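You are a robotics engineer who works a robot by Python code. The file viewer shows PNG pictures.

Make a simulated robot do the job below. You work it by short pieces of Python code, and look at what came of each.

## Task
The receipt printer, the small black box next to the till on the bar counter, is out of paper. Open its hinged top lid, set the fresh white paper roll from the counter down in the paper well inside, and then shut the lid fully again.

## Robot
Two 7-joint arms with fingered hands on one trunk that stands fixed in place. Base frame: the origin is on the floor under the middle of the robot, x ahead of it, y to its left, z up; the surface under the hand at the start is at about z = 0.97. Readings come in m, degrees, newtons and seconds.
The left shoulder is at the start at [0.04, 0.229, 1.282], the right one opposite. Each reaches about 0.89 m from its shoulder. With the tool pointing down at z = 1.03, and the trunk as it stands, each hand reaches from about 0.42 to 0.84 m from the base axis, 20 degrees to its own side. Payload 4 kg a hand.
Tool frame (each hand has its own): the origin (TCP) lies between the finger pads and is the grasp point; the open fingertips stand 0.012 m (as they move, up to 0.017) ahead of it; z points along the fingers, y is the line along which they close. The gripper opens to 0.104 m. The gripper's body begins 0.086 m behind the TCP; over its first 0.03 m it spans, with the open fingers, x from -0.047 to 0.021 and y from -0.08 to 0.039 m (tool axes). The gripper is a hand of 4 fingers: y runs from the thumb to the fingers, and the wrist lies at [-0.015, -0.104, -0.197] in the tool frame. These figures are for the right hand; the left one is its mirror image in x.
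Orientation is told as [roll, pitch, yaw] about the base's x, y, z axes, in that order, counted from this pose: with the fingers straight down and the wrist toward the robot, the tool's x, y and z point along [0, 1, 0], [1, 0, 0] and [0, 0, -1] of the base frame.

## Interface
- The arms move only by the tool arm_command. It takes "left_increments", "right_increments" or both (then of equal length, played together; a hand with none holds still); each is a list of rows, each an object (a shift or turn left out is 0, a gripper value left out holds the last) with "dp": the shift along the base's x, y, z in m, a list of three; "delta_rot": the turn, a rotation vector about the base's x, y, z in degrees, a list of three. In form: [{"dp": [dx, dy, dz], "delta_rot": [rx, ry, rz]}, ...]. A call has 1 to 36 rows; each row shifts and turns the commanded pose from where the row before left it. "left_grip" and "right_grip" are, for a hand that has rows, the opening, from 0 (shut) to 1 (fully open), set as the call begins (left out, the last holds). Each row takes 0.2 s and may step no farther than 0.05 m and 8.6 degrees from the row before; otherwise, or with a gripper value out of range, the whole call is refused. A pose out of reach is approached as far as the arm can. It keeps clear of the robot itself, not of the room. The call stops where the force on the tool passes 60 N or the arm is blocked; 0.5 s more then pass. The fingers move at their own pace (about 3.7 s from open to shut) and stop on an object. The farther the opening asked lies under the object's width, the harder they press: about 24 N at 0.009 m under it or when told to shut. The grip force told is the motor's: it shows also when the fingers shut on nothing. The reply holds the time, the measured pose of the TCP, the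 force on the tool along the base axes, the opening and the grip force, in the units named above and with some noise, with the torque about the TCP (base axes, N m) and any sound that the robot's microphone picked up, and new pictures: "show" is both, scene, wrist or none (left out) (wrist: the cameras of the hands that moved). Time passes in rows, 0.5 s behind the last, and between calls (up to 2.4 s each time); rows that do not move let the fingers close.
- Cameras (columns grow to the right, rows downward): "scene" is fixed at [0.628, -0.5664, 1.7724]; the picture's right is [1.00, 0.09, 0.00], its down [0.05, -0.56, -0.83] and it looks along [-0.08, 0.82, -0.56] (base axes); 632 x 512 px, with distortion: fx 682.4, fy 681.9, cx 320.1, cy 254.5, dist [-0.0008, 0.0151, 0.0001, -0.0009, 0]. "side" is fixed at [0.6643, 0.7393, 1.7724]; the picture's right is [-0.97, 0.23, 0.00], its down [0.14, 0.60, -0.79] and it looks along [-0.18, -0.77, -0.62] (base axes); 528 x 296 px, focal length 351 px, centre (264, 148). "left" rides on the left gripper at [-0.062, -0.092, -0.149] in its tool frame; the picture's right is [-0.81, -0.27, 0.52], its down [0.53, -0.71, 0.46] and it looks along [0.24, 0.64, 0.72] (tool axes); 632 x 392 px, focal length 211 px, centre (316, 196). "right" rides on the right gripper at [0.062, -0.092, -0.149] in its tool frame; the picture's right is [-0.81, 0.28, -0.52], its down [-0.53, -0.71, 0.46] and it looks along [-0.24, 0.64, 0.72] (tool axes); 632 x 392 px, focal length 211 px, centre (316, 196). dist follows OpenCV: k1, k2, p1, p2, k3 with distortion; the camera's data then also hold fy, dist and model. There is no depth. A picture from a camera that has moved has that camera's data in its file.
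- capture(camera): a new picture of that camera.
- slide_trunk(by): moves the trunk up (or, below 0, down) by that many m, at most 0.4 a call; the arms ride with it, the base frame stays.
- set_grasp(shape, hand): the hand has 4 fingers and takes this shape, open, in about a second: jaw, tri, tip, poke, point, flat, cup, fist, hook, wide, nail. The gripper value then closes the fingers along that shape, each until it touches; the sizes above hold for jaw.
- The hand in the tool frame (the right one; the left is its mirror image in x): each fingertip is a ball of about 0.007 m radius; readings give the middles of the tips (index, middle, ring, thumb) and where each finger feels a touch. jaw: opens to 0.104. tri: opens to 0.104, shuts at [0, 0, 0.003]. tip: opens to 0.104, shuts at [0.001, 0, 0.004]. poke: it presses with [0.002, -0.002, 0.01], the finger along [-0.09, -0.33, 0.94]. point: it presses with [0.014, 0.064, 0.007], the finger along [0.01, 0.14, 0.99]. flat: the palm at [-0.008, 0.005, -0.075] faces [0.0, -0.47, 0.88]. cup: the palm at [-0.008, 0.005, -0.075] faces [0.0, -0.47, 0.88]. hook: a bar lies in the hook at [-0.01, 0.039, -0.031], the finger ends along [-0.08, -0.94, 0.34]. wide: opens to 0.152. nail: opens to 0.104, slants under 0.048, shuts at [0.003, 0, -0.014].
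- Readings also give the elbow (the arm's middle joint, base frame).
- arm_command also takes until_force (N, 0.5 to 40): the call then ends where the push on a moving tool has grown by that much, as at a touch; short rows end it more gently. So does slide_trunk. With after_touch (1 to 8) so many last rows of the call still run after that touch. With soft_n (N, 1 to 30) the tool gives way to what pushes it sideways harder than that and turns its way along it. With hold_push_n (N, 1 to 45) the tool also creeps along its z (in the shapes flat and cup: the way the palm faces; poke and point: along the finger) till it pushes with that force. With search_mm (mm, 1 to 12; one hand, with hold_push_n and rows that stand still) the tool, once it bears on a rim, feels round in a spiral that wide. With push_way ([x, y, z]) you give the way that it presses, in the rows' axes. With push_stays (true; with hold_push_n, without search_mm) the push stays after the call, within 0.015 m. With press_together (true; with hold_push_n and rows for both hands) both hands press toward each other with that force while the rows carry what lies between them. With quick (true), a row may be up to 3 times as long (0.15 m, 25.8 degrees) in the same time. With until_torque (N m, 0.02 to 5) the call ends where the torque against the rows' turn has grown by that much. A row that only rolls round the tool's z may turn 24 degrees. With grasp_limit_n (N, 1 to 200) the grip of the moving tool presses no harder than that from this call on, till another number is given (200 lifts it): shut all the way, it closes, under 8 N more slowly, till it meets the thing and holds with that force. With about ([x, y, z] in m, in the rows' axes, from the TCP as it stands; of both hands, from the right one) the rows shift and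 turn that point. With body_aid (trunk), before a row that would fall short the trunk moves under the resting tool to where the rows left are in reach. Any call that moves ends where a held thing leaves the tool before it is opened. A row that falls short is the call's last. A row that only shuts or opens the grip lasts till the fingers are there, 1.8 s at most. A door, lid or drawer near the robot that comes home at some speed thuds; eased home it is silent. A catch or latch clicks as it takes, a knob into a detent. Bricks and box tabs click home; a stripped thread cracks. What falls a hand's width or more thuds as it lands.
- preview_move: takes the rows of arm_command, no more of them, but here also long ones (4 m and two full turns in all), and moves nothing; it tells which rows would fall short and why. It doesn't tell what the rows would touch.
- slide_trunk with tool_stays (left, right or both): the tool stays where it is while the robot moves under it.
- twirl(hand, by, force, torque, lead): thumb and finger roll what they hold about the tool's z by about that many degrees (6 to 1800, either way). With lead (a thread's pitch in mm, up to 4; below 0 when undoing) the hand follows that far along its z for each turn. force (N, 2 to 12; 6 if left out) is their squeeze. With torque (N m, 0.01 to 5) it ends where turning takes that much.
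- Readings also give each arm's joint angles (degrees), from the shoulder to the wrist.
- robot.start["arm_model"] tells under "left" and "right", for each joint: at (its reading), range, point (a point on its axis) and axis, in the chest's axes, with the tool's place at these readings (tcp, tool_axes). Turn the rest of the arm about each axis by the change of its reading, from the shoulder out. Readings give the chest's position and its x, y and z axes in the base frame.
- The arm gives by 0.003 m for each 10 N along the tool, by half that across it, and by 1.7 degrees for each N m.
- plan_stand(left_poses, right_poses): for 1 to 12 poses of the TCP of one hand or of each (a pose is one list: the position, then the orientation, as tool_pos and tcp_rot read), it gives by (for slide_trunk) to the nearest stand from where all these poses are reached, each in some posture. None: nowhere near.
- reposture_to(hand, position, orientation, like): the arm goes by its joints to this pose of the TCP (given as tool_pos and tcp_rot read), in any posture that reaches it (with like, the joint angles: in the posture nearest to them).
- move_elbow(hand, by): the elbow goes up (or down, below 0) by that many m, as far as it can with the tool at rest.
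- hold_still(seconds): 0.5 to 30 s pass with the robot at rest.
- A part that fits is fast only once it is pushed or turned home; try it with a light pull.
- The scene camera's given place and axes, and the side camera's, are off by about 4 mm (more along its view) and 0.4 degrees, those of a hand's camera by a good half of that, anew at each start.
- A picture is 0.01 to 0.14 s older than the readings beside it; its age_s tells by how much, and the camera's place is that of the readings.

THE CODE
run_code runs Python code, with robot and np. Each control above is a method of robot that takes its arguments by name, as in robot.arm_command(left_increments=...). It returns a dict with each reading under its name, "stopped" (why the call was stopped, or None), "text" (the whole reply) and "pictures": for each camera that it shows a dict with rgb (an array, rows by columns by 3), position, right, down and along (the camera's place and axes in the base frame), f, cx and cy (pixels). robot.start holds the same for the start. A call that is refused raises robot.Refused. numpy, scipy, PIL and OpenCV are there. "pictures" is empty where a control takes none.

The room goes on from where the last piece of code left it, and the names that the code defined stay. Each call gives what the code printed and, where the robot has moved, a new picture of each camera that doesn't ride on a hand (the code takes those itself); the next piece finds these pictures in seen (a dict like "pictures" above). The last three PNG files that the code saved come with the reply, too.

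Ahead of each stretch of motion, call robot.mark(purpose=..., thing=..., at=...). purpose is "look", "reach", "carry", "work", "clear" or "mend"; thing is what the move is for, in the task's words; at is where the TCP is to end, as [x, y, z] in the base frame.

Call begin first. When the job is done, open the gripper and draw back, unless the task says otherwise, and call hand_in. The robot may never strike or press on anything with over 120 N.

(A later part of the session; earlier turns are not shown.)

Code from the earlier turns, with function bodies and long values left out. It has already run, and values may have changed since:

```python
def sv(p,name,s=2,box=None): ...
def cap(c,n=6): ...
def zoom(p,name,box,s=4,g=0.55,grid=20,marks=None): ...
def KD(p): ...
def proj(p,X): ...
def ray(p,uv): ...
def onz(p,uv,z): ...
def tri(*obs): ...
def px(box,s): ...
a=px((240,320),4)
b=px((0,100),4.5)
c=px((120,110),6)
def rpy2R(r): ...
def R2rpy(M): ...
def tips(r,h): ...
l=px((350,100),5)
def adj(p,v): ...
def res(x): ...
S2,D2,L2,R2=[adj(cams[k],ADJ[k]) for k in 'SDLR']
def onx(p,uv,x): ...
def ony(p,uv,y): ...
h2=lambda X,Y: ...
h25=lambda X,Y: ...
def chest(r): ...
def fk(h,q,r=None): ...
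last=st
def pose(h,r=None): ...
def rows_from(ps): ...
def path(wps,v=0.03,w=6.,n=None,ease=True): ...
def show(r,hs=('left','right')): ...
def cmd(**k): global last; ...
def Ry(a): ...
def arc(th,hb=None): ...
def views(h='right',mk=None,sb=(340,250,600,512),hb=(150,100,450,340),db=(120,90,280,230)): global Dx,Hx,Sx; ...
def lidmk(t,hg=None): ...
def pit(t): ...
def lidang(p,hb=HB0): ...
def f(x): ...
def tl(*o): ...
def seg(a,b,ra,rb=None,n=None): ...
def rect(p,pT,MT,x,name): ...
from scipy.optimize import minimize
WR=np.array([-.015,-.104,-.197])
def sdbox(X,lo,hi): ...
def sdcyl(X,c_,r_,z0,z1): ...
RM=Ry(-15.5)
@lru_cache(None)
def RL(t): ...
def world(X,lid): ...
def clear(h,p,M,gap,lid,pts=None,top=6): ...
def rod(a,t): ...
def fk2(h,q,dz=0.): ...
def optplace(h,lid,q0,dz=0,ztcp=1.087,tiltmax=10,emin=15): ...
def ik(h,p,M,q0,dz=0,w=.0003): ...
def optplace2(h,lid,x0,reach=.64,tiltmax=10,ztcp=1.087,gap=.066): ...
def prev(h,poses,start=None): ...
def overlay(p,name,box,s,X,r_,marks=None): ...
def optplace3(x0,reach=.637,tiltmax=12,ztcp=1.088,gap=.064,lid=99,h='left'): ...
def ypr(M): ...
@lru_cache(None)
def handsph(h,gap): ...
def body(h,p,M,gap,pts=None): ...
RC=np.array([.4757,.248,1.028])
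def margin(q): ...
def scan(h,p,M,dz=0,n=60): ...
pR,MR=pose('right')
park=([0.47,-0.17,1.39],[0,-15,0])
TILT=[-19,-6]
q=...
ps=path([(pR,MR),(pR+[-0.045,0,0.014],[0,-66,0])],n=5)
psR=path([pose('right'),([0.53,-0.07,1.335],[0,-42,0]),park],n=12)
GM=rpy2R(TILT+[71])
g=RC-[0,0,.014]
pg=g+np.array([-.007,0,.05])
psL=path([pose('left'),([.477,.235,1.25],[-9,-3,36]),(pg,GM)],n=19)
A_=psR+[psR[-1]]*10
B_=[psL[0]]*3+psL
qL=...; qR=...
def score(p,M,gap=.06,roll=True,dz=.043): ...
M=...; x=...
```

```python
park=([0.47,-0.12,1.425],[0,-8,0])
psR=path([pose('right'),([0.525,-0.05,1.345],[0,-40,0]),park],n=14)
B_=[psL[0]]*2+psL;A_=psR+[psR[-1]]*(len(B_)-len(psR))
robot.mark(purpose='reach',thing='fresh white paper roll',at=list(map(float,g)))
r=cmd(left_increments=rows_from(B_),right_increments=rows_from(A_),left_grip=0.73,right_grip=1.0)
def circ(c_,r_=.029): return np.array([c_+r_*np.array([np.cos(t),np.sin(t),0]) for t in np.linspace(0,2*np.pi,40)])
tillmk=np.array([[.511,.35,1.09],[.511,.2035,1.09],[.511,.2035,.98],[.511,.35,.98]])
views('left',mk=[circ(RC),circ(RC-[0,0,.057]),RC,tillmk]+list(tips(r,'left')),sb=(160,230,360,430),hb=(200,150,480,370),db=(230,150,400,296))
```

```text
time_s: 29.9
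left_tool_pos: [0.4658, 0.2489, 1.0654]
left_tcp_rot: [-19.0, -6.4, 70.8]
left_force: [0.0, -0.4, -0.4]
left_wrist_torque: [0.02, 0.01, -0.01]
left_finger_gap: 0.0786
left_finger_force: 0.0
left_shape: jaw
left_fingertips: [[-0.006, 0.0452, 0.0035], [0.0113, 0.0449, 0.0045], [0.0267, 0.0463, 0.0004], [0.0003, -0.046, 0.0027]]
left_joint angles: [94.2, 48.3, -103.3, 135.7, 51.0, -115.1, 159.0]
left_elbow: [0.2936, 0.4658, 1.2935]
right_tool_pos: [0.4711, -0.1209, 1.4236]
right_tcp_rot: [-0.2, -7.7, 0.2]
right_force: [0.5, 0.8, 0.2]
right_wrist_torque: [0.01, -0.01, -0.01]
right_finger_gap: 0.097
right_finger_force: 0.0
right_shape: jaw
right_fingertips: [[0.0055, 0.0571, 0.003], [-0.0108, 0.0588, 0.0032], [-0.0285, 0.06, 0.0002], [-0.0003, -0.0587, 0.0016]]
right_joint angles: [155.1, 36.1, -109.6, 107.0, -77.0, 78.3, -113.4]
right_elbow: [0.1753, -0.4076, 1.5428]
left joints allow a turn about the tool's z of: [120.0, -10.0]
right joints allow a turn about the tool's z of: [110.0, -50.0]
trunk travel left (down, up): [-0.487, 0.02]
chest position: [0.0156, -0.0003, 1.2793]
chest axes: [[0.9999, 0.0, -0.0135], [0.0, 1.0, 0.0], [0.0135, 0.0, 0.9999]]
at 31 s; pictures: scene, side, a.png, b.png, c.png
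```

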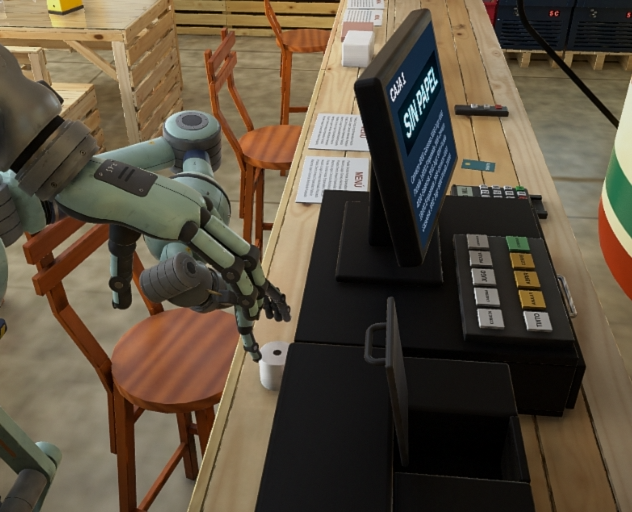

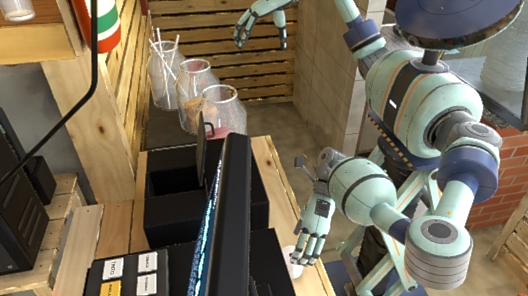

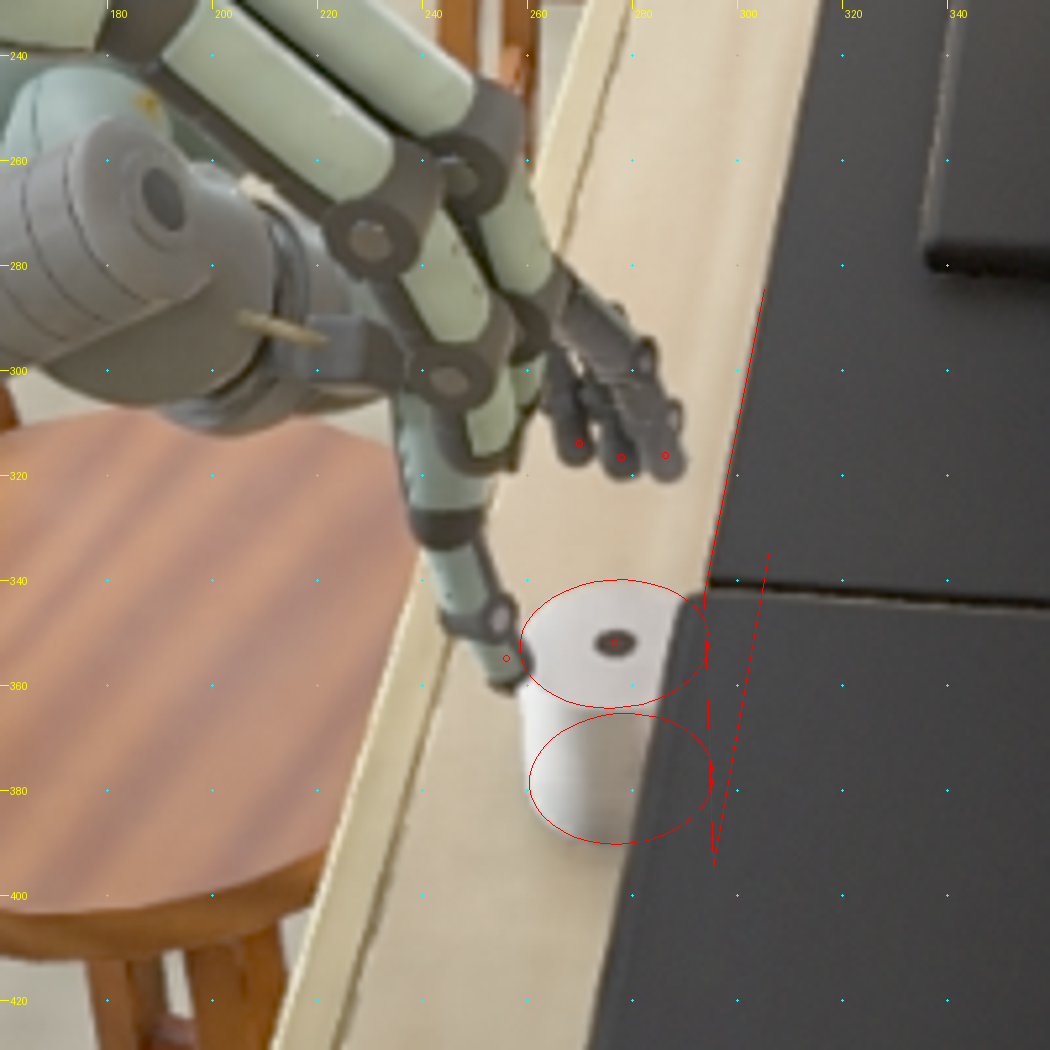

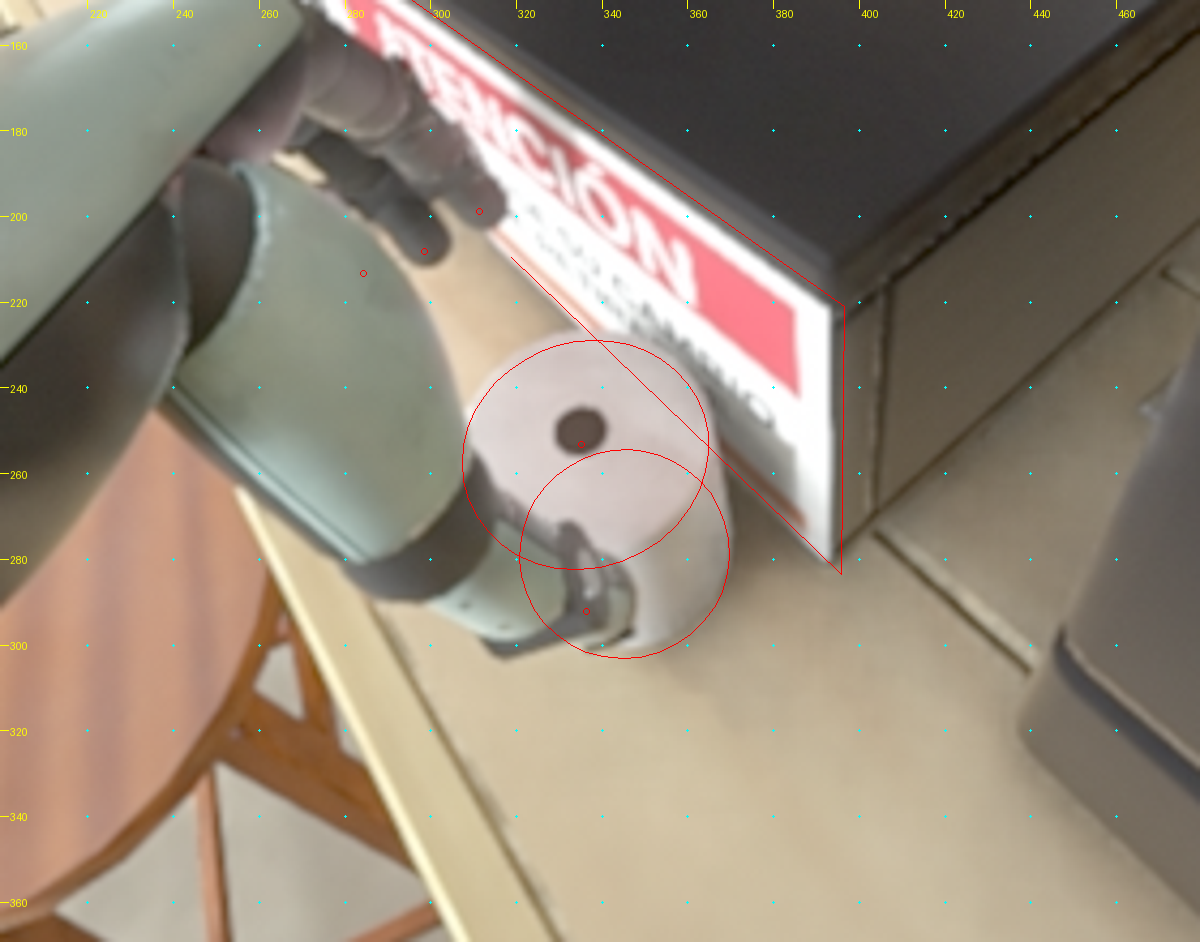

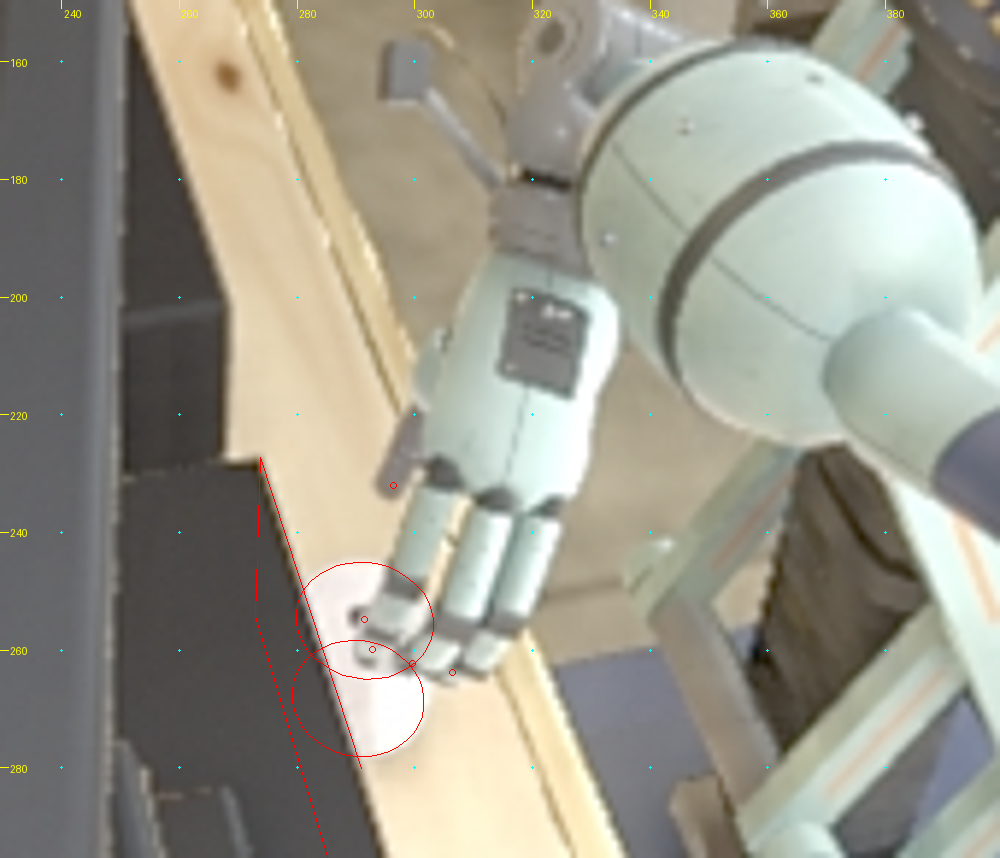

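```python
print(onz(Hx,(335,250),1.028),tri((Hx,(335,250)),(S2,a(149,130)),(R2,b(189,512)),(L2,l(250,1009))))
g=np.array([.4762,.2495,1.0145])
p0=(pose('left')[0]+pg)/2
ps=path([(p0,GM),(g+[-.0015,0,.02],GM),(g,GM)],n=7)
r=cmd(left_increments=rows_from(ps),until_force=5)
RC=np.array([.4765,.2497,1.028])
views('left',mk=[circ(RC),RC,tillmk]+list(tips(r,'left')),sb=(200,270,340,410),hb=(200,150,480,370),db=(250,190,360,296))
```

```text
[0.4777 0.2509 1.028 ] (array([0.476 , 0.2482, 1.0292]), [0.0022, 0.0011, 0.0008, 0.0011])
time_s: 35.2
left_tool_pos: [0.4752, 0.2496, 1.0146]
left_tcp_rot: [-19.0, -6.4, 70.8]
left_force: [0.1, 0.3, 0.5]
left_wrist_torque: [0.01, 0.01, 0.01]
left_finger_gap: 0.0786
left_finger_force: 0.1
left_shape: jaw
left_fingertips: [[-0.006, 0.0452, 0.0035], [0.0113, 0.0449, 0.0045], [0.0267, 0.0463, 0.0004], [0.0003, -0.046, 0.0027]]
left_joint angles: [89.2, 47.0, -107.9, 131.8, 43.7, -110.9, 160.6]
left_elbow: [0.2944, 0.4656, 1.2674]
left joints allow a turn about the tool's z of: [110.0, -20.0]
trunk travel left (down, up): [-0.487, 0.02]
chest position: [0.0169, 0.0007, 1.2808]
chest axes: [[0.9999, 0.0, -0.0135], [0.0, 1.0, 0.0], [0.0135, 0.0, 0.9999]]
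at 36 s; pictures: scene, side, a.png, b.png, c.png
```

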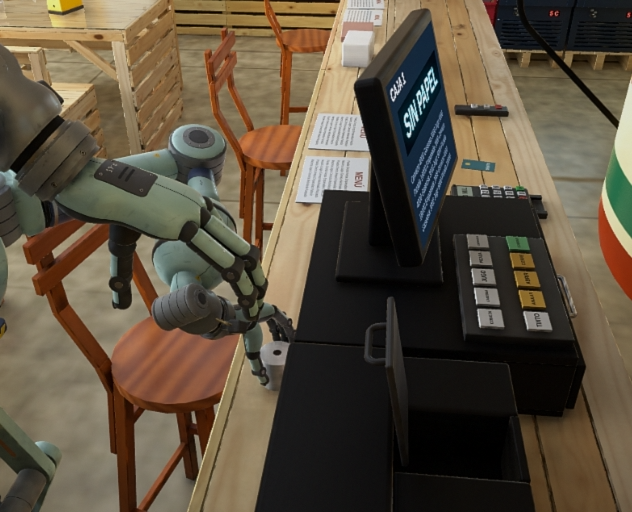

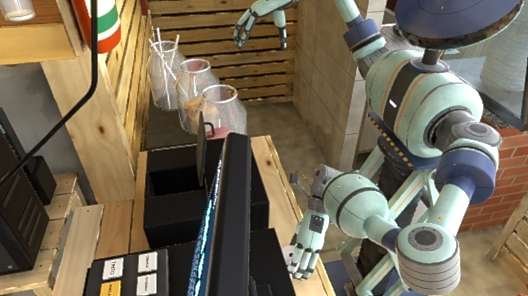

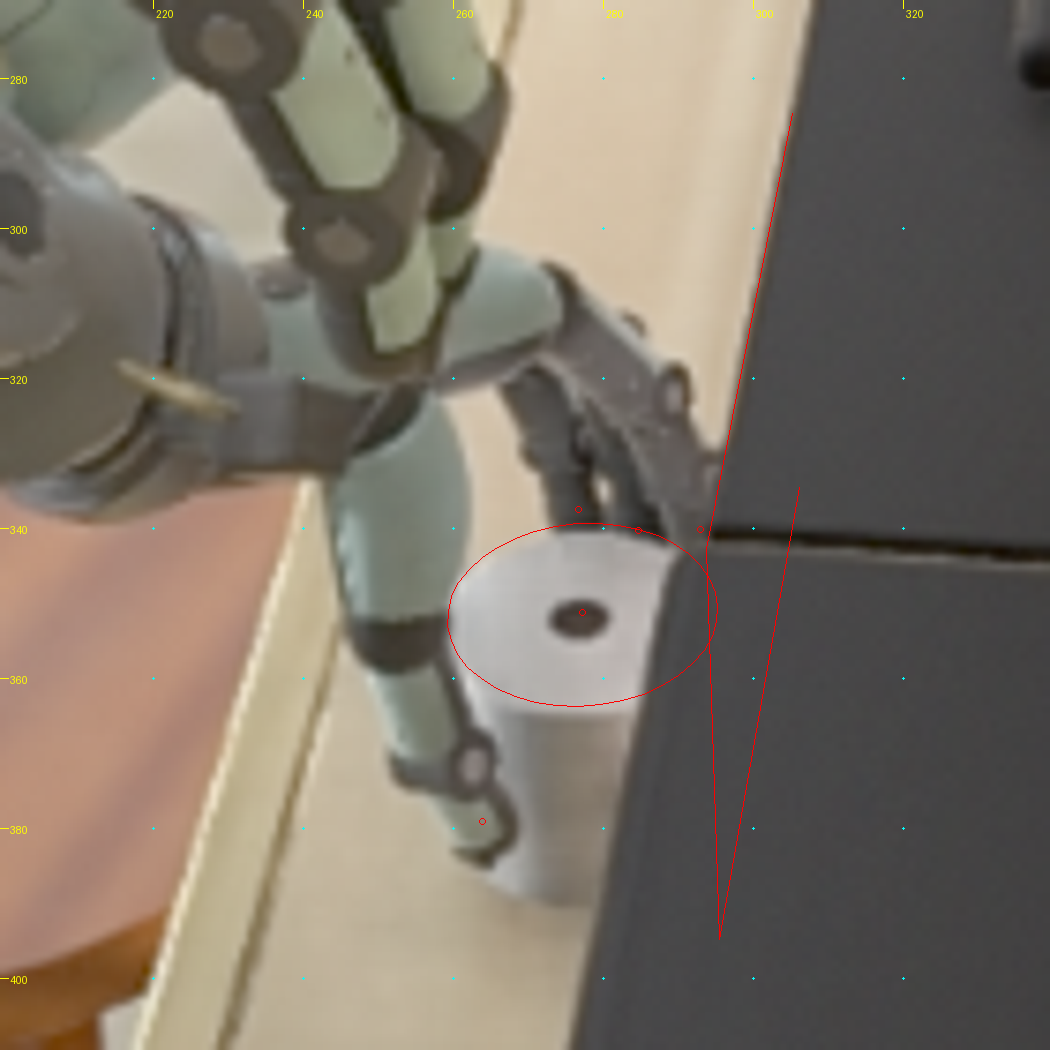

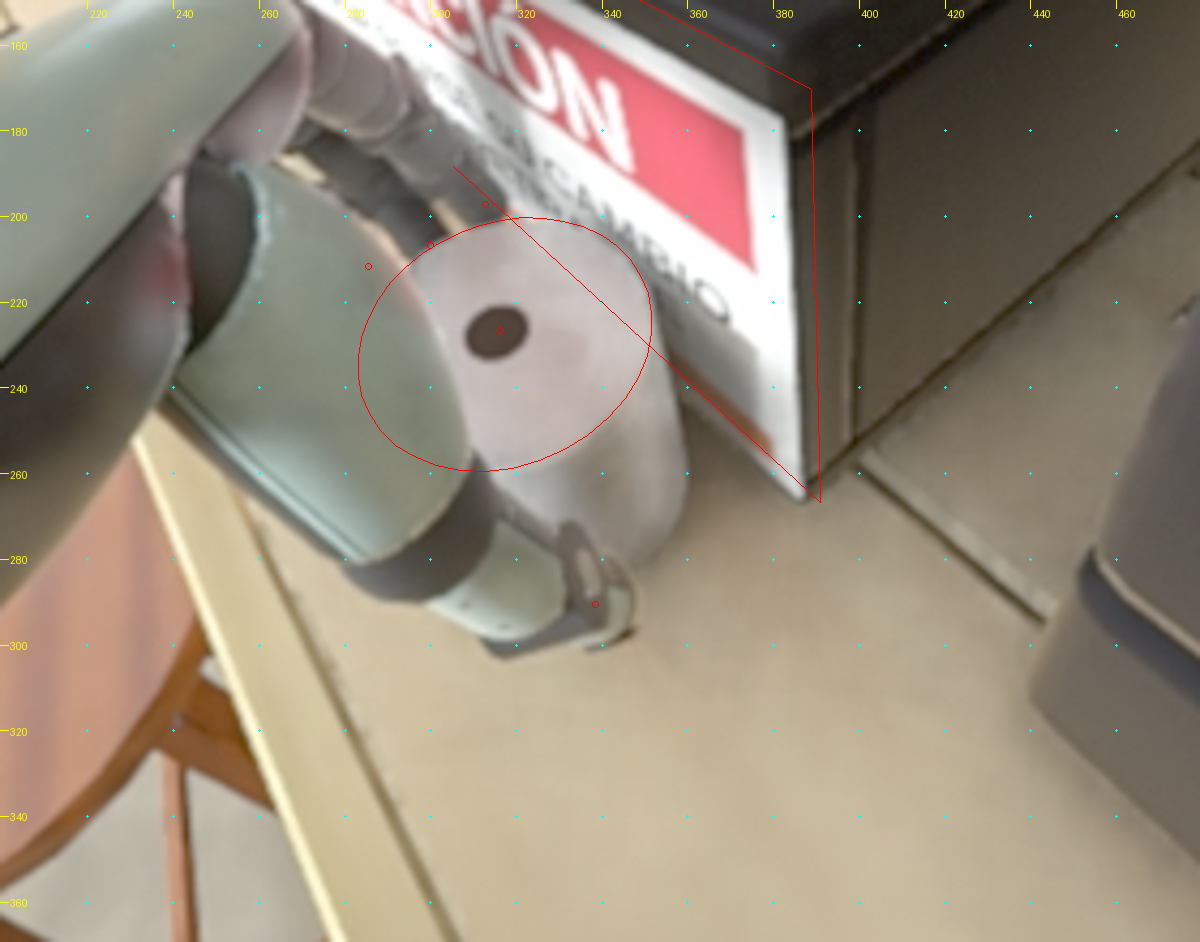

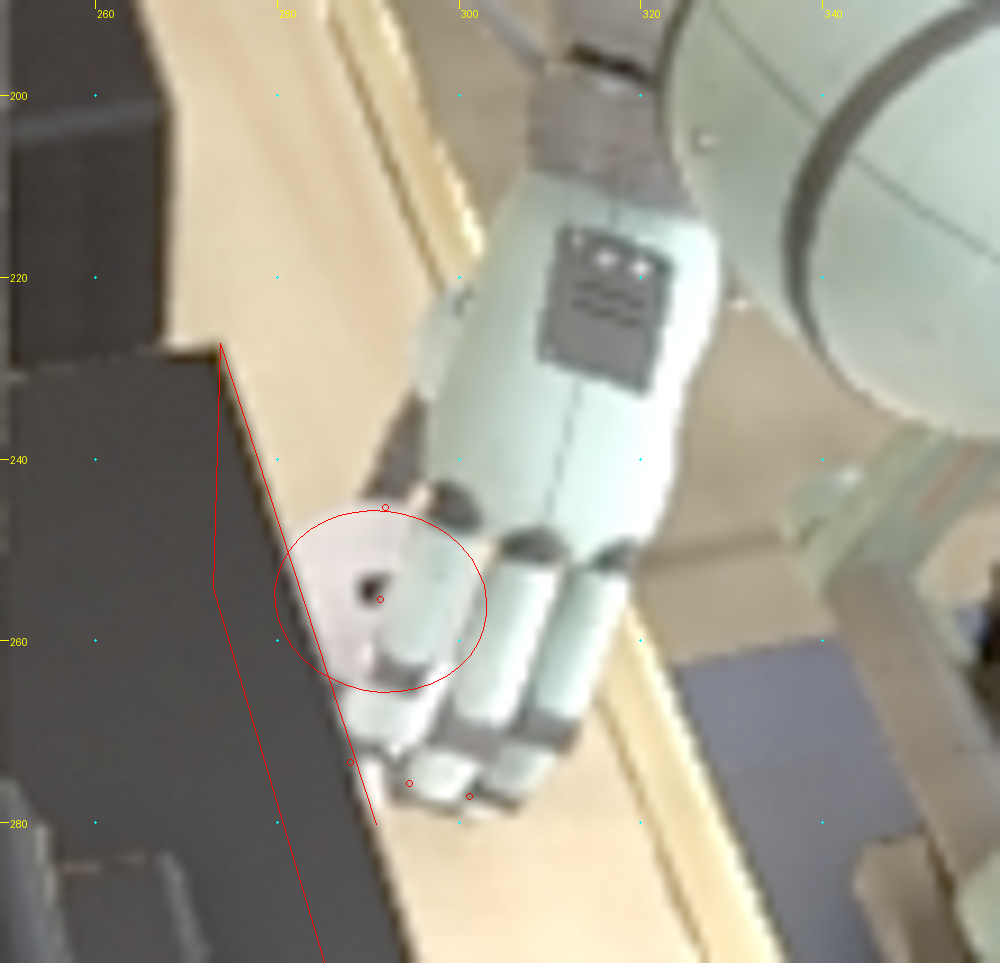

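```python
r=cmd(left_increments=[{}]*3,left_grip=0.46,grasp_limit_n=12)
views('left',mk=[circ(RC),RC,tillmk]+list(tips(r,'left')),sb=(200,270,340,410),hb=(200,150,480,370),db=(250,190,360,296))
Hg=Hx
```

```text
time_s: 39.7
left_tool_pos: [0.4747, 0.2499, 1.0149]
left_tcp_rot: [-18.9, -6.3, 71.2]
left_force: [-0.2, 0.1, 0.4]
left_mean force: [-0.05, -0.01, 0.09]
left_wrist_torque: [0.02, -0.02, -0.04]
left_finger_gap: 0.0512
left_finger_force: 11.2
left_shape: jaw
left_fingertips: [[-0.0059, 0.0335, 0.0033], [0.0117, 0.0329, 0.0039], [0.0269, 0.0271, 0.0008], [0.0004, -0.0346, 0.0021]]
left_touch: [[-0.0049, 0.0292, 0.0034], [0.0092, 0.0285, 0.0043], -, [0.001, -0.0297, 0.0037]]
left_joint angles: [89.1, 46.9, -107.7, 131.7, 44.2, -111.2, 160.9]
left_elbow: [0.298, 0.4607, 1.2683]
left joints allow a turn about the tool's z of: [110.0, -20.0]
trunk travel left (down, up): [-0.487, 0.02]
chest position: [0.017, 0.0007, 1.2809]
chest axes: [[0.9999, 0.0, -0.0135], [0.0, 1.0, -0.0001], [0.0135, 0.0001, 0.9999]]
at 41 s; pictures: scene, side, a.png, b.png, c.png
```

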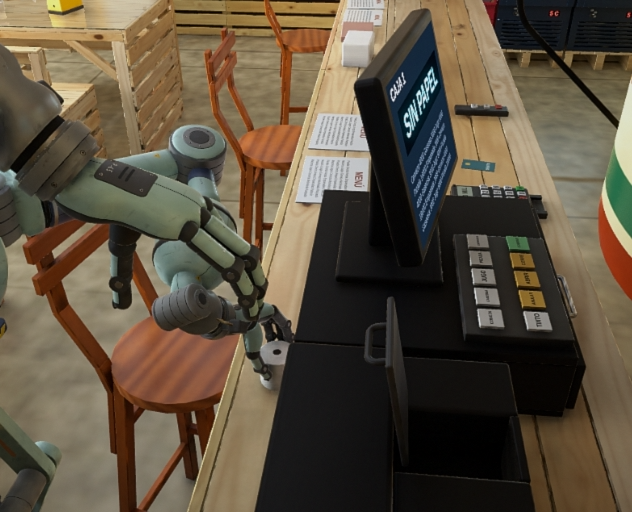

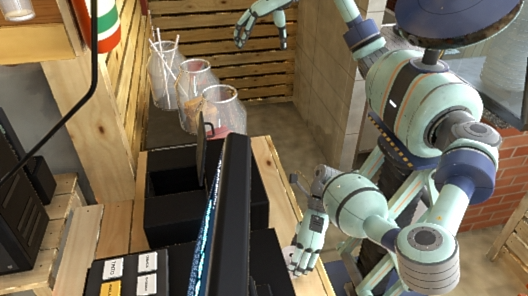

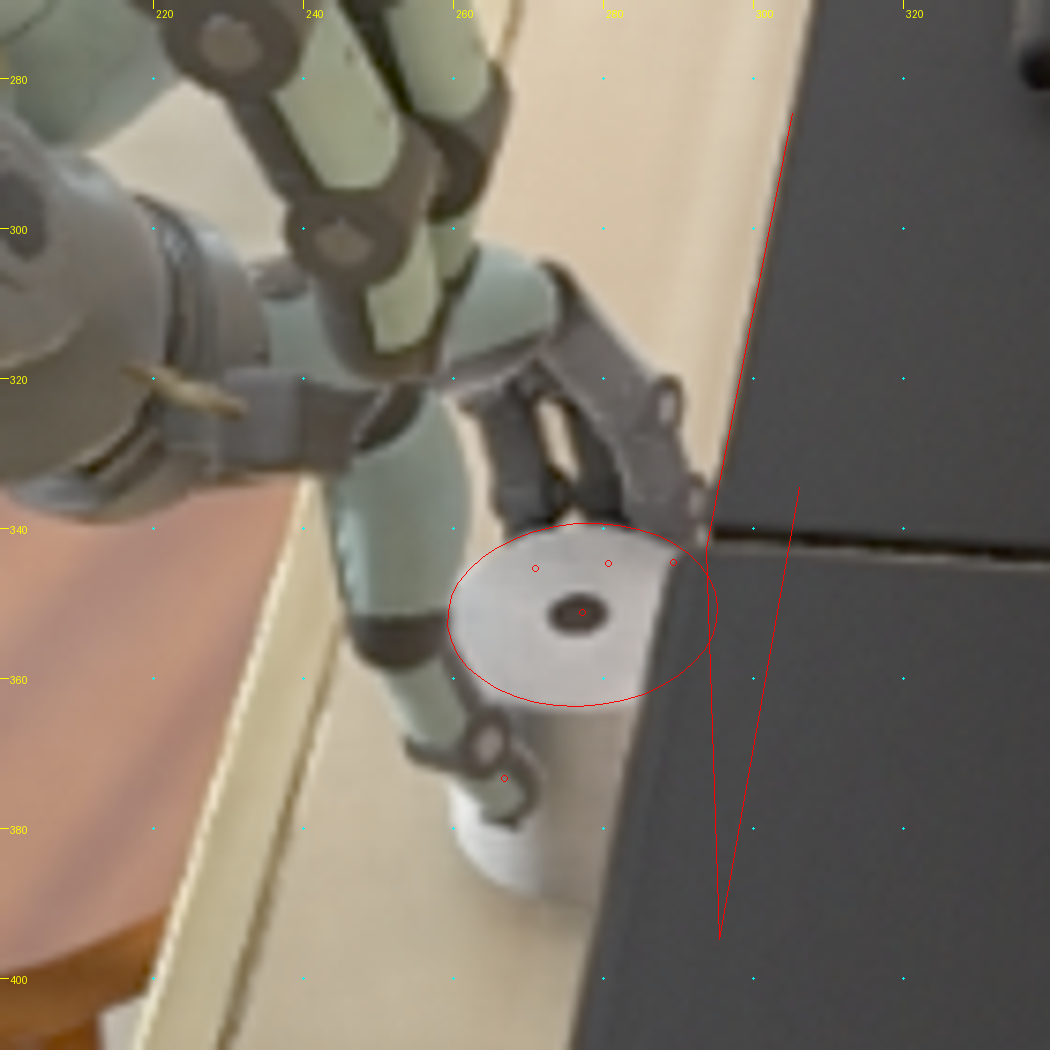

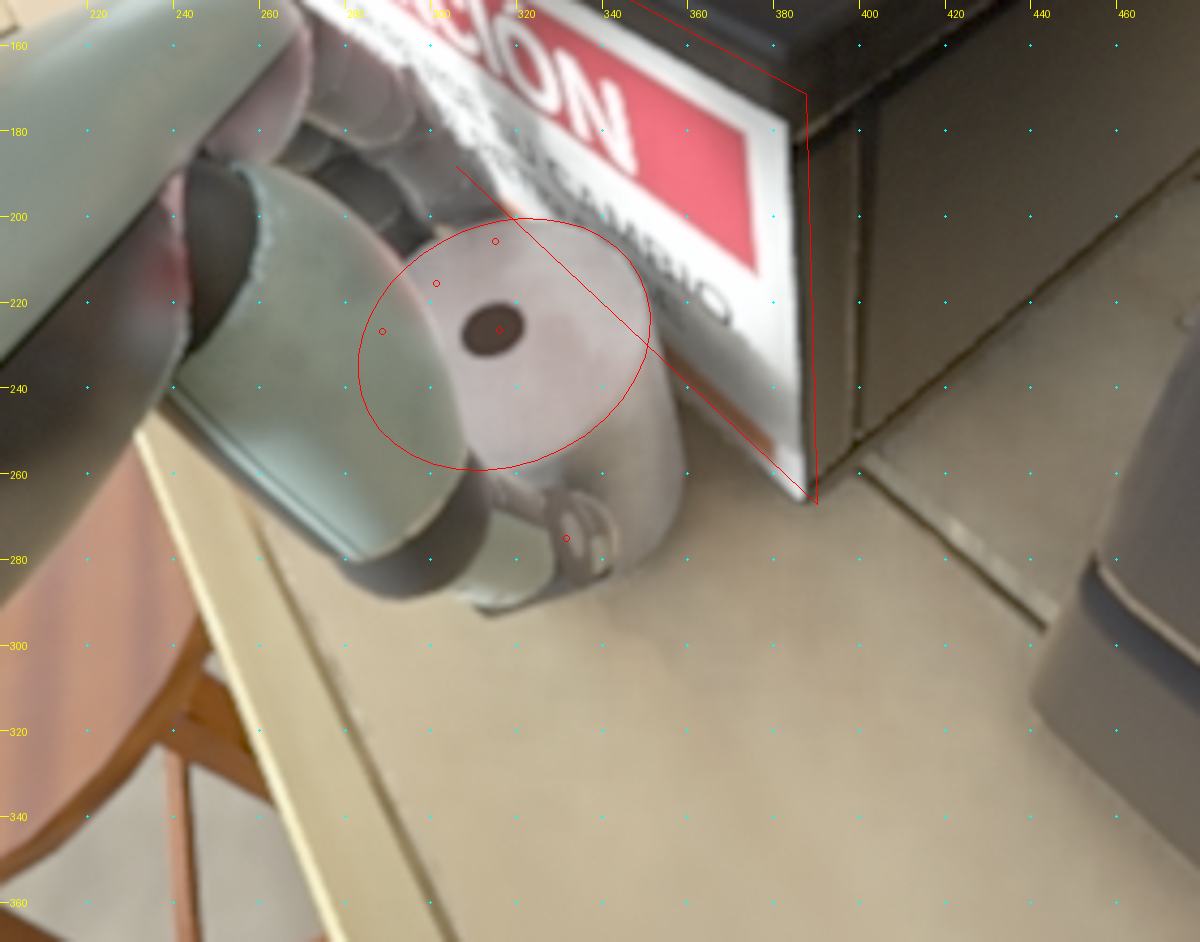

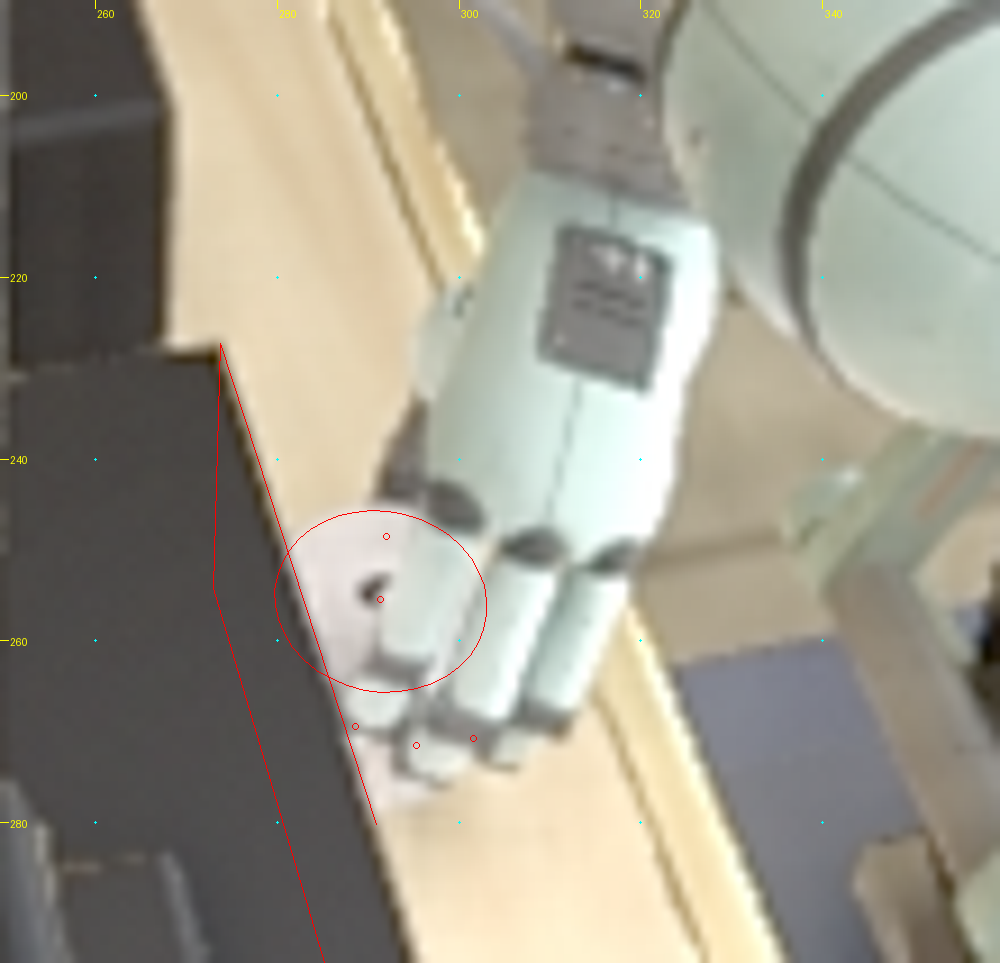

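```python
ROLLPTS=np.array([[.029*np.cos(t),.029*np.sin(t),z] for t in np.linspace(0,2*np.pi,24,endpoint=False) for z in (-.044,-.015,.014)])
def rollclear(p,lid=99):
    w_=world(p+ROLLPTS,lid);return min((round(float(d.min())*1000),k) for k,d in w_.items() if k!='counter')
def checkpath(h,ps,gap,q=None,lid=99,roll=False,top=2):
    q=np.array(last[h+'_joint angles']) if q is None else q
    for i,(p,M) in enumerate(ps):
        q,e1,e2=ik(h,p,M,q);pts=fk2(h,q)[2];ld=lid[i] if np.ndim(lid) else lid
        print(p.round(3),R2rpy(M).round(),q.round(),round(e1,1),clear(h,p,M,gap,ld,pts,top=top),rollclear(p) if roll else '')
    return q
OV=np.array([.726,.009,1.183])
wps=[(g,TILT+[71]),([.471,.247,1.09],TILT+[62]),([.476,.232,1.18],TILT+[42]),([.56,.17,1.215],TILT+[18]),([.66,.135,1.215],TILT+[0]),([.722,.085,1.208],TILT+[-16]),([.728,.03,1.195],TILT+[-34]),(OV,TILT+[-42])]
psC=path(wps,n=30)
qq=checkpath('left',psC,.056,roll=True)
ins=[([.7222,.0125,1.16],-46),([.718,.0145,1.14],-48.5),([.7136,.0115,1.125],-49.5),([.712,.008,1.105],-48),([.7128,.0067,1.095],-46.5),([.7145,.005,1.082],-43)]
print(robot.preview_move(left_increments=rows_from(psC+[(np.array(p),rpy2R(TILT+[y])) for p,y in ins]))['text'])
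```

```text
[0.476 0.25  1.014] [-19.  -6.  71.] [  89.   47. -108.  132.   44. -111.  161.] 0.0 [(8, 'fing', 'till'), (30, 'thumb', 'counter')] (4, 'till')
[0.476 0.249 1.019] [-19.  -6.  71.] [  89.   47. -108.  132.   44. -111.  160.] 0.0 [(8, 'fing', 'till'), (34, 'thumb', 'counter')] (4, 'till')
[0.475 0.249 1.026] [-19.  -6.  70.] [  90.   48. -107.  133.   45. -111.  160.] 0.0 [(9, 'fing', 'till'), (38, 'thumb', 'till')] (5, 'till')
[0.474 0.249 1.038] [-19.  -6.  69.] [  92.   49. -106.  134.   46. -111.  158.] 0.0 [(9, 'fing', 'till'), (39, 'thumb', 'till')] (6, 'till')
[0.472 0.249 1.054] [-19.  -6.  67.] [  94.   50. -105.  136.   47. -111.  156.] 0.0 [(9, 'fing', 'till'), (42, 'thumb', 'till')] (8, 'till')
[0.471 0.248 1.072] [-19.  -6.  65.] [  96.   51. -104.  137.   48. -110.  153.] 0.0 [(9, 'fing', 'till'), (44, 'thumb', 'till')] (9, 'till')
[0.471 0.247 1.094] [-19.  -6.  61.] [  99.   53. -103.  139.   50. -109.  148.] 0.0 [(9, 'fing', 'till'), (46, 'thumb', 'till')] (9, 'till')
[0.471 0.244 1.12 ] [-19.  -6.  57.] [ 102.   55. -100.  140.   52. -107.  143.] 0.0 [(28, 'fing', 'till'), (53, 'thumb', 'till')] (9, 'till')
[0.473 0.241 1.146] [-19.  -6.  52.] [ 105.   57.  -98.  141.   55. -104.  136.] 0.0 [(49, 'fing', 'till'), (69, 'thumb', 'till')] (14, 'till')
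[0.474 0.236 1.168] [-19.  -6.  46.] [ 108.   59.  -96.  141.   57. -101.  129.] 0.0 [(69, 'fing', 'till'), (79, 'thumb', 'hump')] (34, 'till')
[0.477 0.231 1.182] [-19.  -6.  41.] [109.  60. -94. 140.  59. -97. 123.] 0.0 [(82, 'fing', 'till'), (83, 'thumb', 'hump')] (48, 'till')
[0.486 0.221 1.193] [-19.  -6.  36.] [110.  60. -93. 138.  60. -93. 117.] 0.0 [(80, 'thumb', 'hump'), (91, 'fing', 'till')] (44, 'hump')
[0.503 0.207 1.203] [-19.  -6.  31.] [110.  59. -93. 135.  60. -89. 111.] 0.0 [(73, 'thumb', 'hump'), (88, 'fing', 'hump')] (34, 'hump')
[0.525 0.191 1.21 ] [-19.  -6.  26.] [110.  57. -92. 130.  61. -84. 106.] 0.0 [(68, 'thumb', 'hump'), (84, 'fing', 'hump')] (33, 'hump')
[0.547 0.177 1.214] [-19.  -6.  21.] [109.  55. -92. 125.  62. -79.  99.] 0.0 [(68, 'thumb', 'hump'), (79, 'fing', 'mon')] (37, 'hump')
[0.568 0.166 1.215] [-19.  -6.  16.] [108.  53. -92. 120.  63. -74.  93.] 0.0 [(69, 'thumb', 'hump'), (73, 'fing', 'mon')] (38, 'hump')
[0.592 0.158 1.215] [-19.  -6.  12.] [107.  51. -92. 114.  64. -70.  87.] 0.0 [(67, 'palm', 'mon'), (68, 'fing', 'mon')] (38, 'hump')
[0.617 0.151 1.215] [-19.  -6.   8.] [106.  49. -91. 108.  67. -65.  80.] 0.0 [(68, 'palm', 'mon'), (69, 'thumb', 'hump')] (38, 'hump')
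[0.641 0.143 1.215] [-19.  -6.   4.] [104.  46. -91. 101.  70. -61.  72.] 0.0 [(64, 'fing', 'lid'), (69, 'flange', 'mon')] (38, 'hump')
[0.664 0.133 1.215] [-19.  -6.  -1.] [103.  43. -90.  94.  74. -58.  63.] 0.0 [(54, 'arm', 'mon'), (54, 'wrist', 'mon')] (35, 'lid')
[0.688 0.119 1.214] [-19.  -6.  -6.] [101.  38. -89.  86.  79. -55.  53.] 0.0 [(31, 'arm', 'mon'), (45, 'thumb', 'lid')] (24, 'lid')
[0.71  0.102 1.211] [-19.  -6. -11.] [ 99.  34. -87.  77.  84. -54.  41.] 0.0 [(12, 'arm', 'mon'), (33, 'thumb', 'lid')] (22, 'lid')
[0.722 0.085 1.208] [-19.  -6. -16.] [ 98.  30. -85.  70.  89. -54.  31.] 0.0 [(2, 'arm', 'mon'), (26, 'thumb', 'lid')] (24, 'lid')
[0.725 0.07  1.205] [-19.  -6. -21.] [ 96.  27. -83.  66.  93. -54.  23.] 0.0 [(1, 'arm', 'mon'), (21, 'thumb', 'lid')] (24, 'lid')
[0.727 0.054 1.202] [-19.  -6. -26.] [ 95.  24. -81.  61.  97. -56.  15.] 0.0 [(3, 'arm', 'mon'), (21, 'thumb', 'lid')] (25, 'lid')
[0.728 0.04  1.198] [-19.  -6. -31.] [ 94.  21. -79.  56. 100. -57.   7.] 0.0 [(9, 'arm', 'mon'), (23, 'thumb', 'lid')] (26, 'lid')
[0.728 0.029 1.195] [-19.  -6. -34.] [ 93.  18. -77.  52. 102. -59.   1.] 0.0 [(14, 'arm', 'mon'), (24, 'thumb', 'lid')] (25, 'lid')
[0.728 0.021 1.191] [-19.  -6. -37.] [ 93.  16. -76.  48. 104. -60.  -4.] 0.0 [(19, 'arm', 'mon'), (24, 'thumb', 'lid')] (24, 'lid')
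[0.727 0.015 1.187] [-19.  -6. -40.] [ 92.  14. -75.  45. 105. -62.  -8.] 0.0 [(23, 'arm', 'mon'), (23, 'thumb', 'lid')] (23, 'lid')
[0.726 0.011 1.184] [-19.  -6. -41.] [ 92.  13. -75.  44. 106. -62. -10.] 0.0 [(23, 'thumb', 'lid'), (26, 'arm', 'mon')] (22, 'lid')
[0.726 0.009 1.183] [-19.  -6. -42.] [ 92.  12. -75.  43. 106. -63. -11.] 0.0 [(22, 'thumb', 'lid'), (28, 'arm', 'mon')] (22, 'lid')
every row is in reach
left fingertips at the last pose, as now bent (base frame): [[0.733, -0.023, 1.084], [0.743, -0.011, 1.079], [0.751, 0.004, 1.077], [0.687, 0.028, 1.076]]
at 43 s; pictures: scene, side
```

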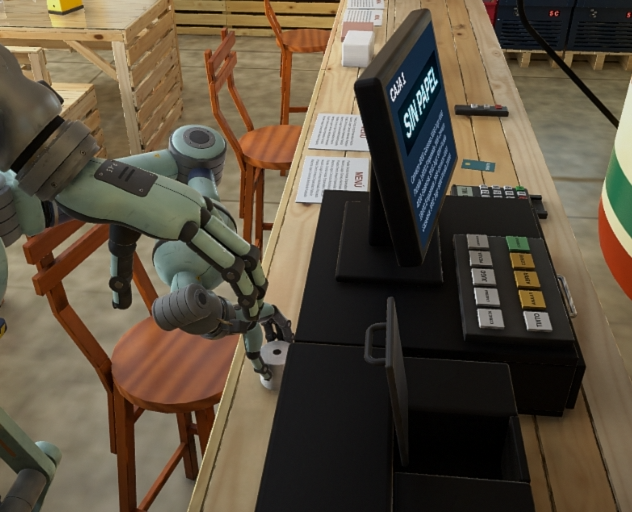

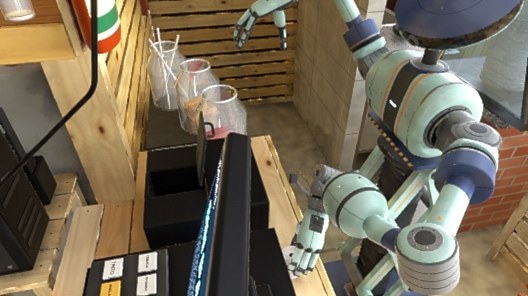

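```python
SH=np.array([.059,.229,1.282])
def armsph(p,M,phis=(0,30,60)):
    w=p+M@(WR*[-1,1,1]);d=w-SH;L_=min(np.linalg.norm(d),.66);u=d/np.linalg.norm(d)
    a_=(.346**2-.317**2+L_**2)/(2*L_);rr=np.sqrt(max(.346**2-a_**2,0))
    o=np.cross([0,0,1],u);o/=np.linalg.norm(o);up=np.cross(u,o);out=[]
    for ph in np.radians(phis):
        e=SH+u*a_+rr*(o*np.cos(ph)+up*np.sin(ph));v=(e-w)/np.linalg.norm(e-w)
        out+=[np.r_[w+v*dd_,r_] for dd_,r_ in [(.085,.054),(.105,.063),(.135,.063)]]
    return np.array(out),np.linalg.norm(d)
def pclear(p,M,gap=.056,roll=True):
    X,r_,lab=body('left',p,M,gap);A_,L_=armsph(p,M)
    X=np.r_[X,A_[:,:3]];r_=np.r_[r_,A_[:,3]+.012]
    if roll: X=np.r_[X,p+ROLLPTS];r_=np.r_[r_,np.zeros(len(ROLLPTS))]
    w_=world(X,99);return min((w_[k]-r_).min() for k in ('lid','mon','hump','wl','can')),L_
cands={
'A':[([.56,.165,1.235],25),([.65,.125,1.262],14),([.71,.075,1.268],4),([.728,.015,1.245],-14),([.729,.004,1.21],-32)],
'B':[([.55,.15,1.27],25),([.63,.10,1.33],12),([.70,.05,1.325],0),([.728,.008,1.27],-16),([.729,.004,1.215],-32)],
'C':[([.56,.17,1.24],28),([.655,.135,1.28],20),([.722,.075,1.29],10),([.733,.01,1.26],-10),([.731,.002,1.215],-30)],
}
for k,v in cands.items():
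    w=wps[:3]+[(p,TILT+[y]) for p,y in v]+[(OV,TILT+[-42])]
    ps=path(w,n=32);print(k,[(round(a_*1000),round(b_*1000)) for a_,b_ in [pclear(*x) for x in ps[10:]]])
mon=np.array([[-.04,0,-.005],[0,0,-.005],[0,0,.295],[-.04,0,.295],[-.04,0,-.005],[-.04,0,.295],[-.04,.38,.295]])@RM.T+[.6957,.2945,1.1846]
zoom(S2,'a.png',(300,0,520,300),s=3,marks=[mon]);zoom(D2,'b.png',(150,100,320,296),s=4,marks=[mon]);zoom(R2,'c.png',(0,0,200,150),s=4,marks=[mon[:5]])
```

```text
A [(51, 287), (41, 304), (40, 329), (49, 356), (59, 383), (68, 409), (54, 436), (36, 464), (22, 490), (11, 518), (9, 543), (13, 559), (19, 573), (24, 586), (26, 595), (26, 603), (26, 612), (26, 619), (26, 626), (25, 631), (24, 634), (22, 636), (22, 637)]
B [(50, 289), (47, 305), (55, 327), (71, 351), (87, 376), (81, 401), (58, 429), (37, 457), (13, 483), (-1, 507), (-3, 534), (10, 559), (24, 578), (26, 592), (30, 603), (30, 608), (29, 614), (27, 620), (26, 626), (25, 631), (24, 634), (22, 636), (22, 637)]
C [(46, 295), (41, 318), (48, 347), (61, 376), (71, 404), (64, 433), (48, 463), (36, 490), (25, 518), (20, 547), (24, 566), (28, 576), (31, 586), (32, 595), (32, 601), (31, 607), (30, 614), (29, 621), (27, 626), (25, 631), (24, 634), (22, 636), (22, 637)]
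at 43 s; pictures: a.png, b.png, c.png
```

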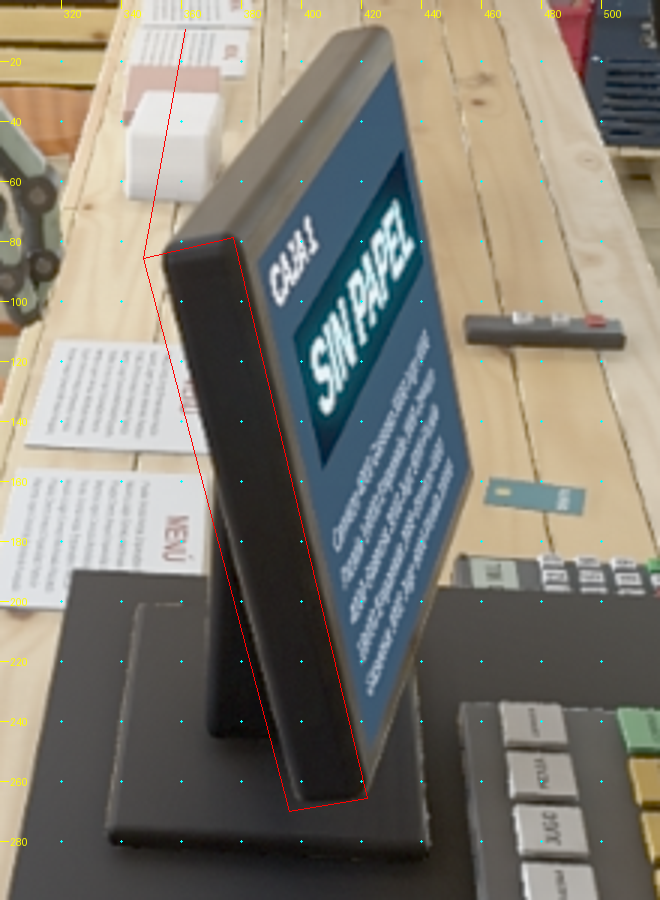

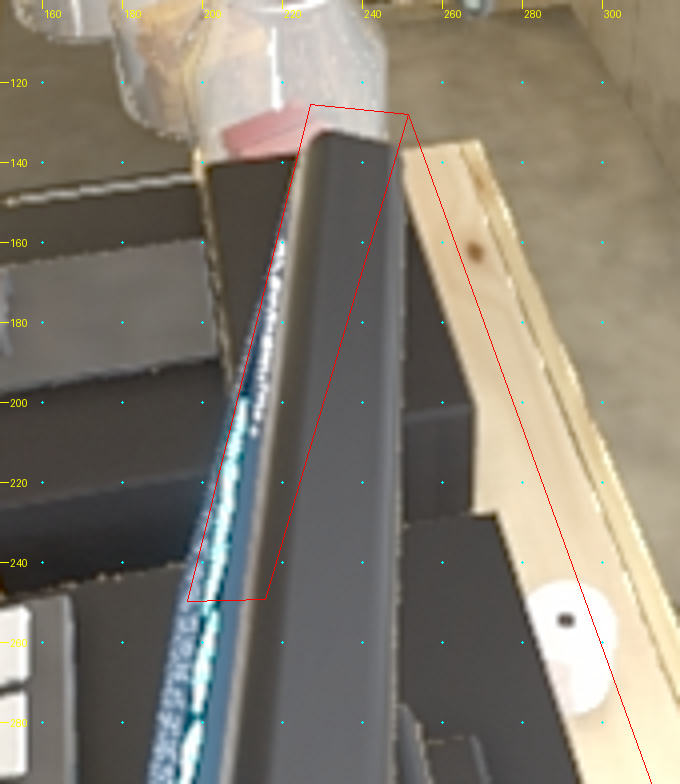

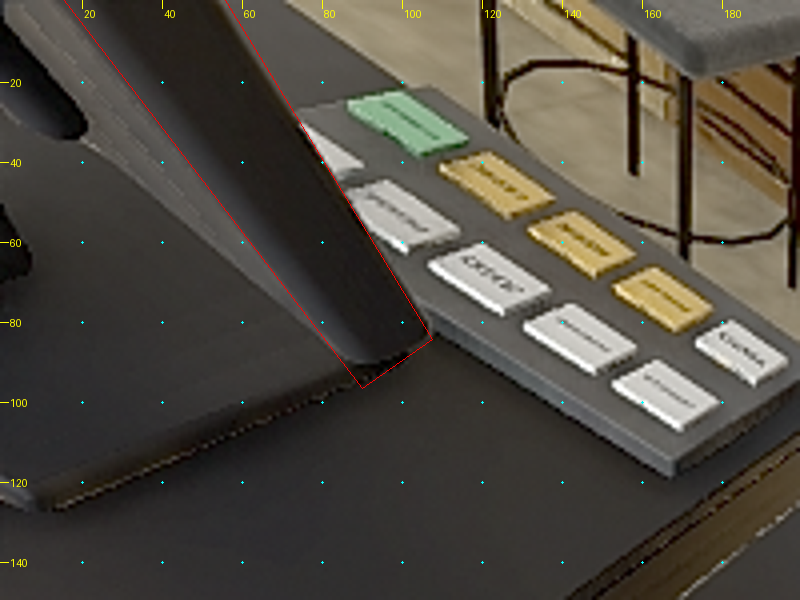

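```python
robot.mark(purpose='carry',thing='fresh white paper roll',at=[0.7145,0.005,1.085])
MID=np.array([.59,.162,1.255])
ps1=path(wps[:3]+[(MID,TILT+[25])],n=16)
ps2=path([(MID,TILT+[25]),([.66,.14,1.282],TILT+[20]),([.725,.08,1.29],TILT+[10]),([.733,.01,1.26],TILT+[-10]),([.731,.003,1.215],TILT+[-30]),(OV,TILT+[-42])],n=20)
print([round(pclear(*x)[0]*1000) for x in ps1+ps2])
print(robot.preview_move(left_increments=rows_from(ps1+ps2[1:]))['text'])
r=cmd(left_increments=rows_from(ps1))
p=pose('left')[0]
views('left',mk=[circ(p+[0,0,.0135]),circ(p-[0,0,.0435])],sb=(160,100,540,480),hb=(200,150,480,370),db=(130,0,450,260))
```

```text
[59, 64, 70, 72, 71, 70, 67, 63, 57, 52, 48, 50, 57, 66, 65, 65, 66, 66, 64, 62, 60, 50, 40, 32, 27, 28, 29, 31, 32, 32, 31, 31, 30, 28, 26, 24, 23, 22]
every row is in reach
left fingertips at the last pose, as now bent (base frame): [[0.745, -0.018, 1.185], [0.755, -0.006, 1.18], [0.763, 0.009, 1.178], [0.698, 0.032, 1.177]]
time_s: 46.7
left_tool_pos: [0.587, 0.162, 1.2556]
left_tcp_rot: [-18.9, -6.0, 25.1]
left_force: [0.6, -0.1, -1.2]
left_wrist_torque: [0.0, -0.01, 0.05]
left_finger_gap: 0.0512
left_finger_force: 9.9
left_shape: jaw
left_fingertips: [[-0.0059, 0.0335, 0.0033], [0.0111, 0.0316, 0.0041], [0.0269, 0.0271, 0.0008], [-0.0004, -0.0353, 0.002]]
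left_touch: [[-0.0049, 0.0276, 0.0029], [0.0093, 0.0286, 0.0036], -, [-0.0005, -0.0315, 0.0024]]
left_joint angles: [112.3, 46.6, -91.2, 113.2, 65.3, -82.3, 98.4]
left_elbow: [0.2783, 0.459, 1.3799]
left joints allow a turn about the tool's z of: [230.0, -130.0]
trunk travel left (down, up): [-0.487, 0.02]
chest position: [0.0174, 0.0005, 1.2823]
chest axes: [[0.9999, 0.0, -0.0137], [0.0, 1.0, 0.0001], [0.0137, -0.0001, 0.9999]]
at 48 s; pictures: scene, side, a.png, b.png, c.png
```

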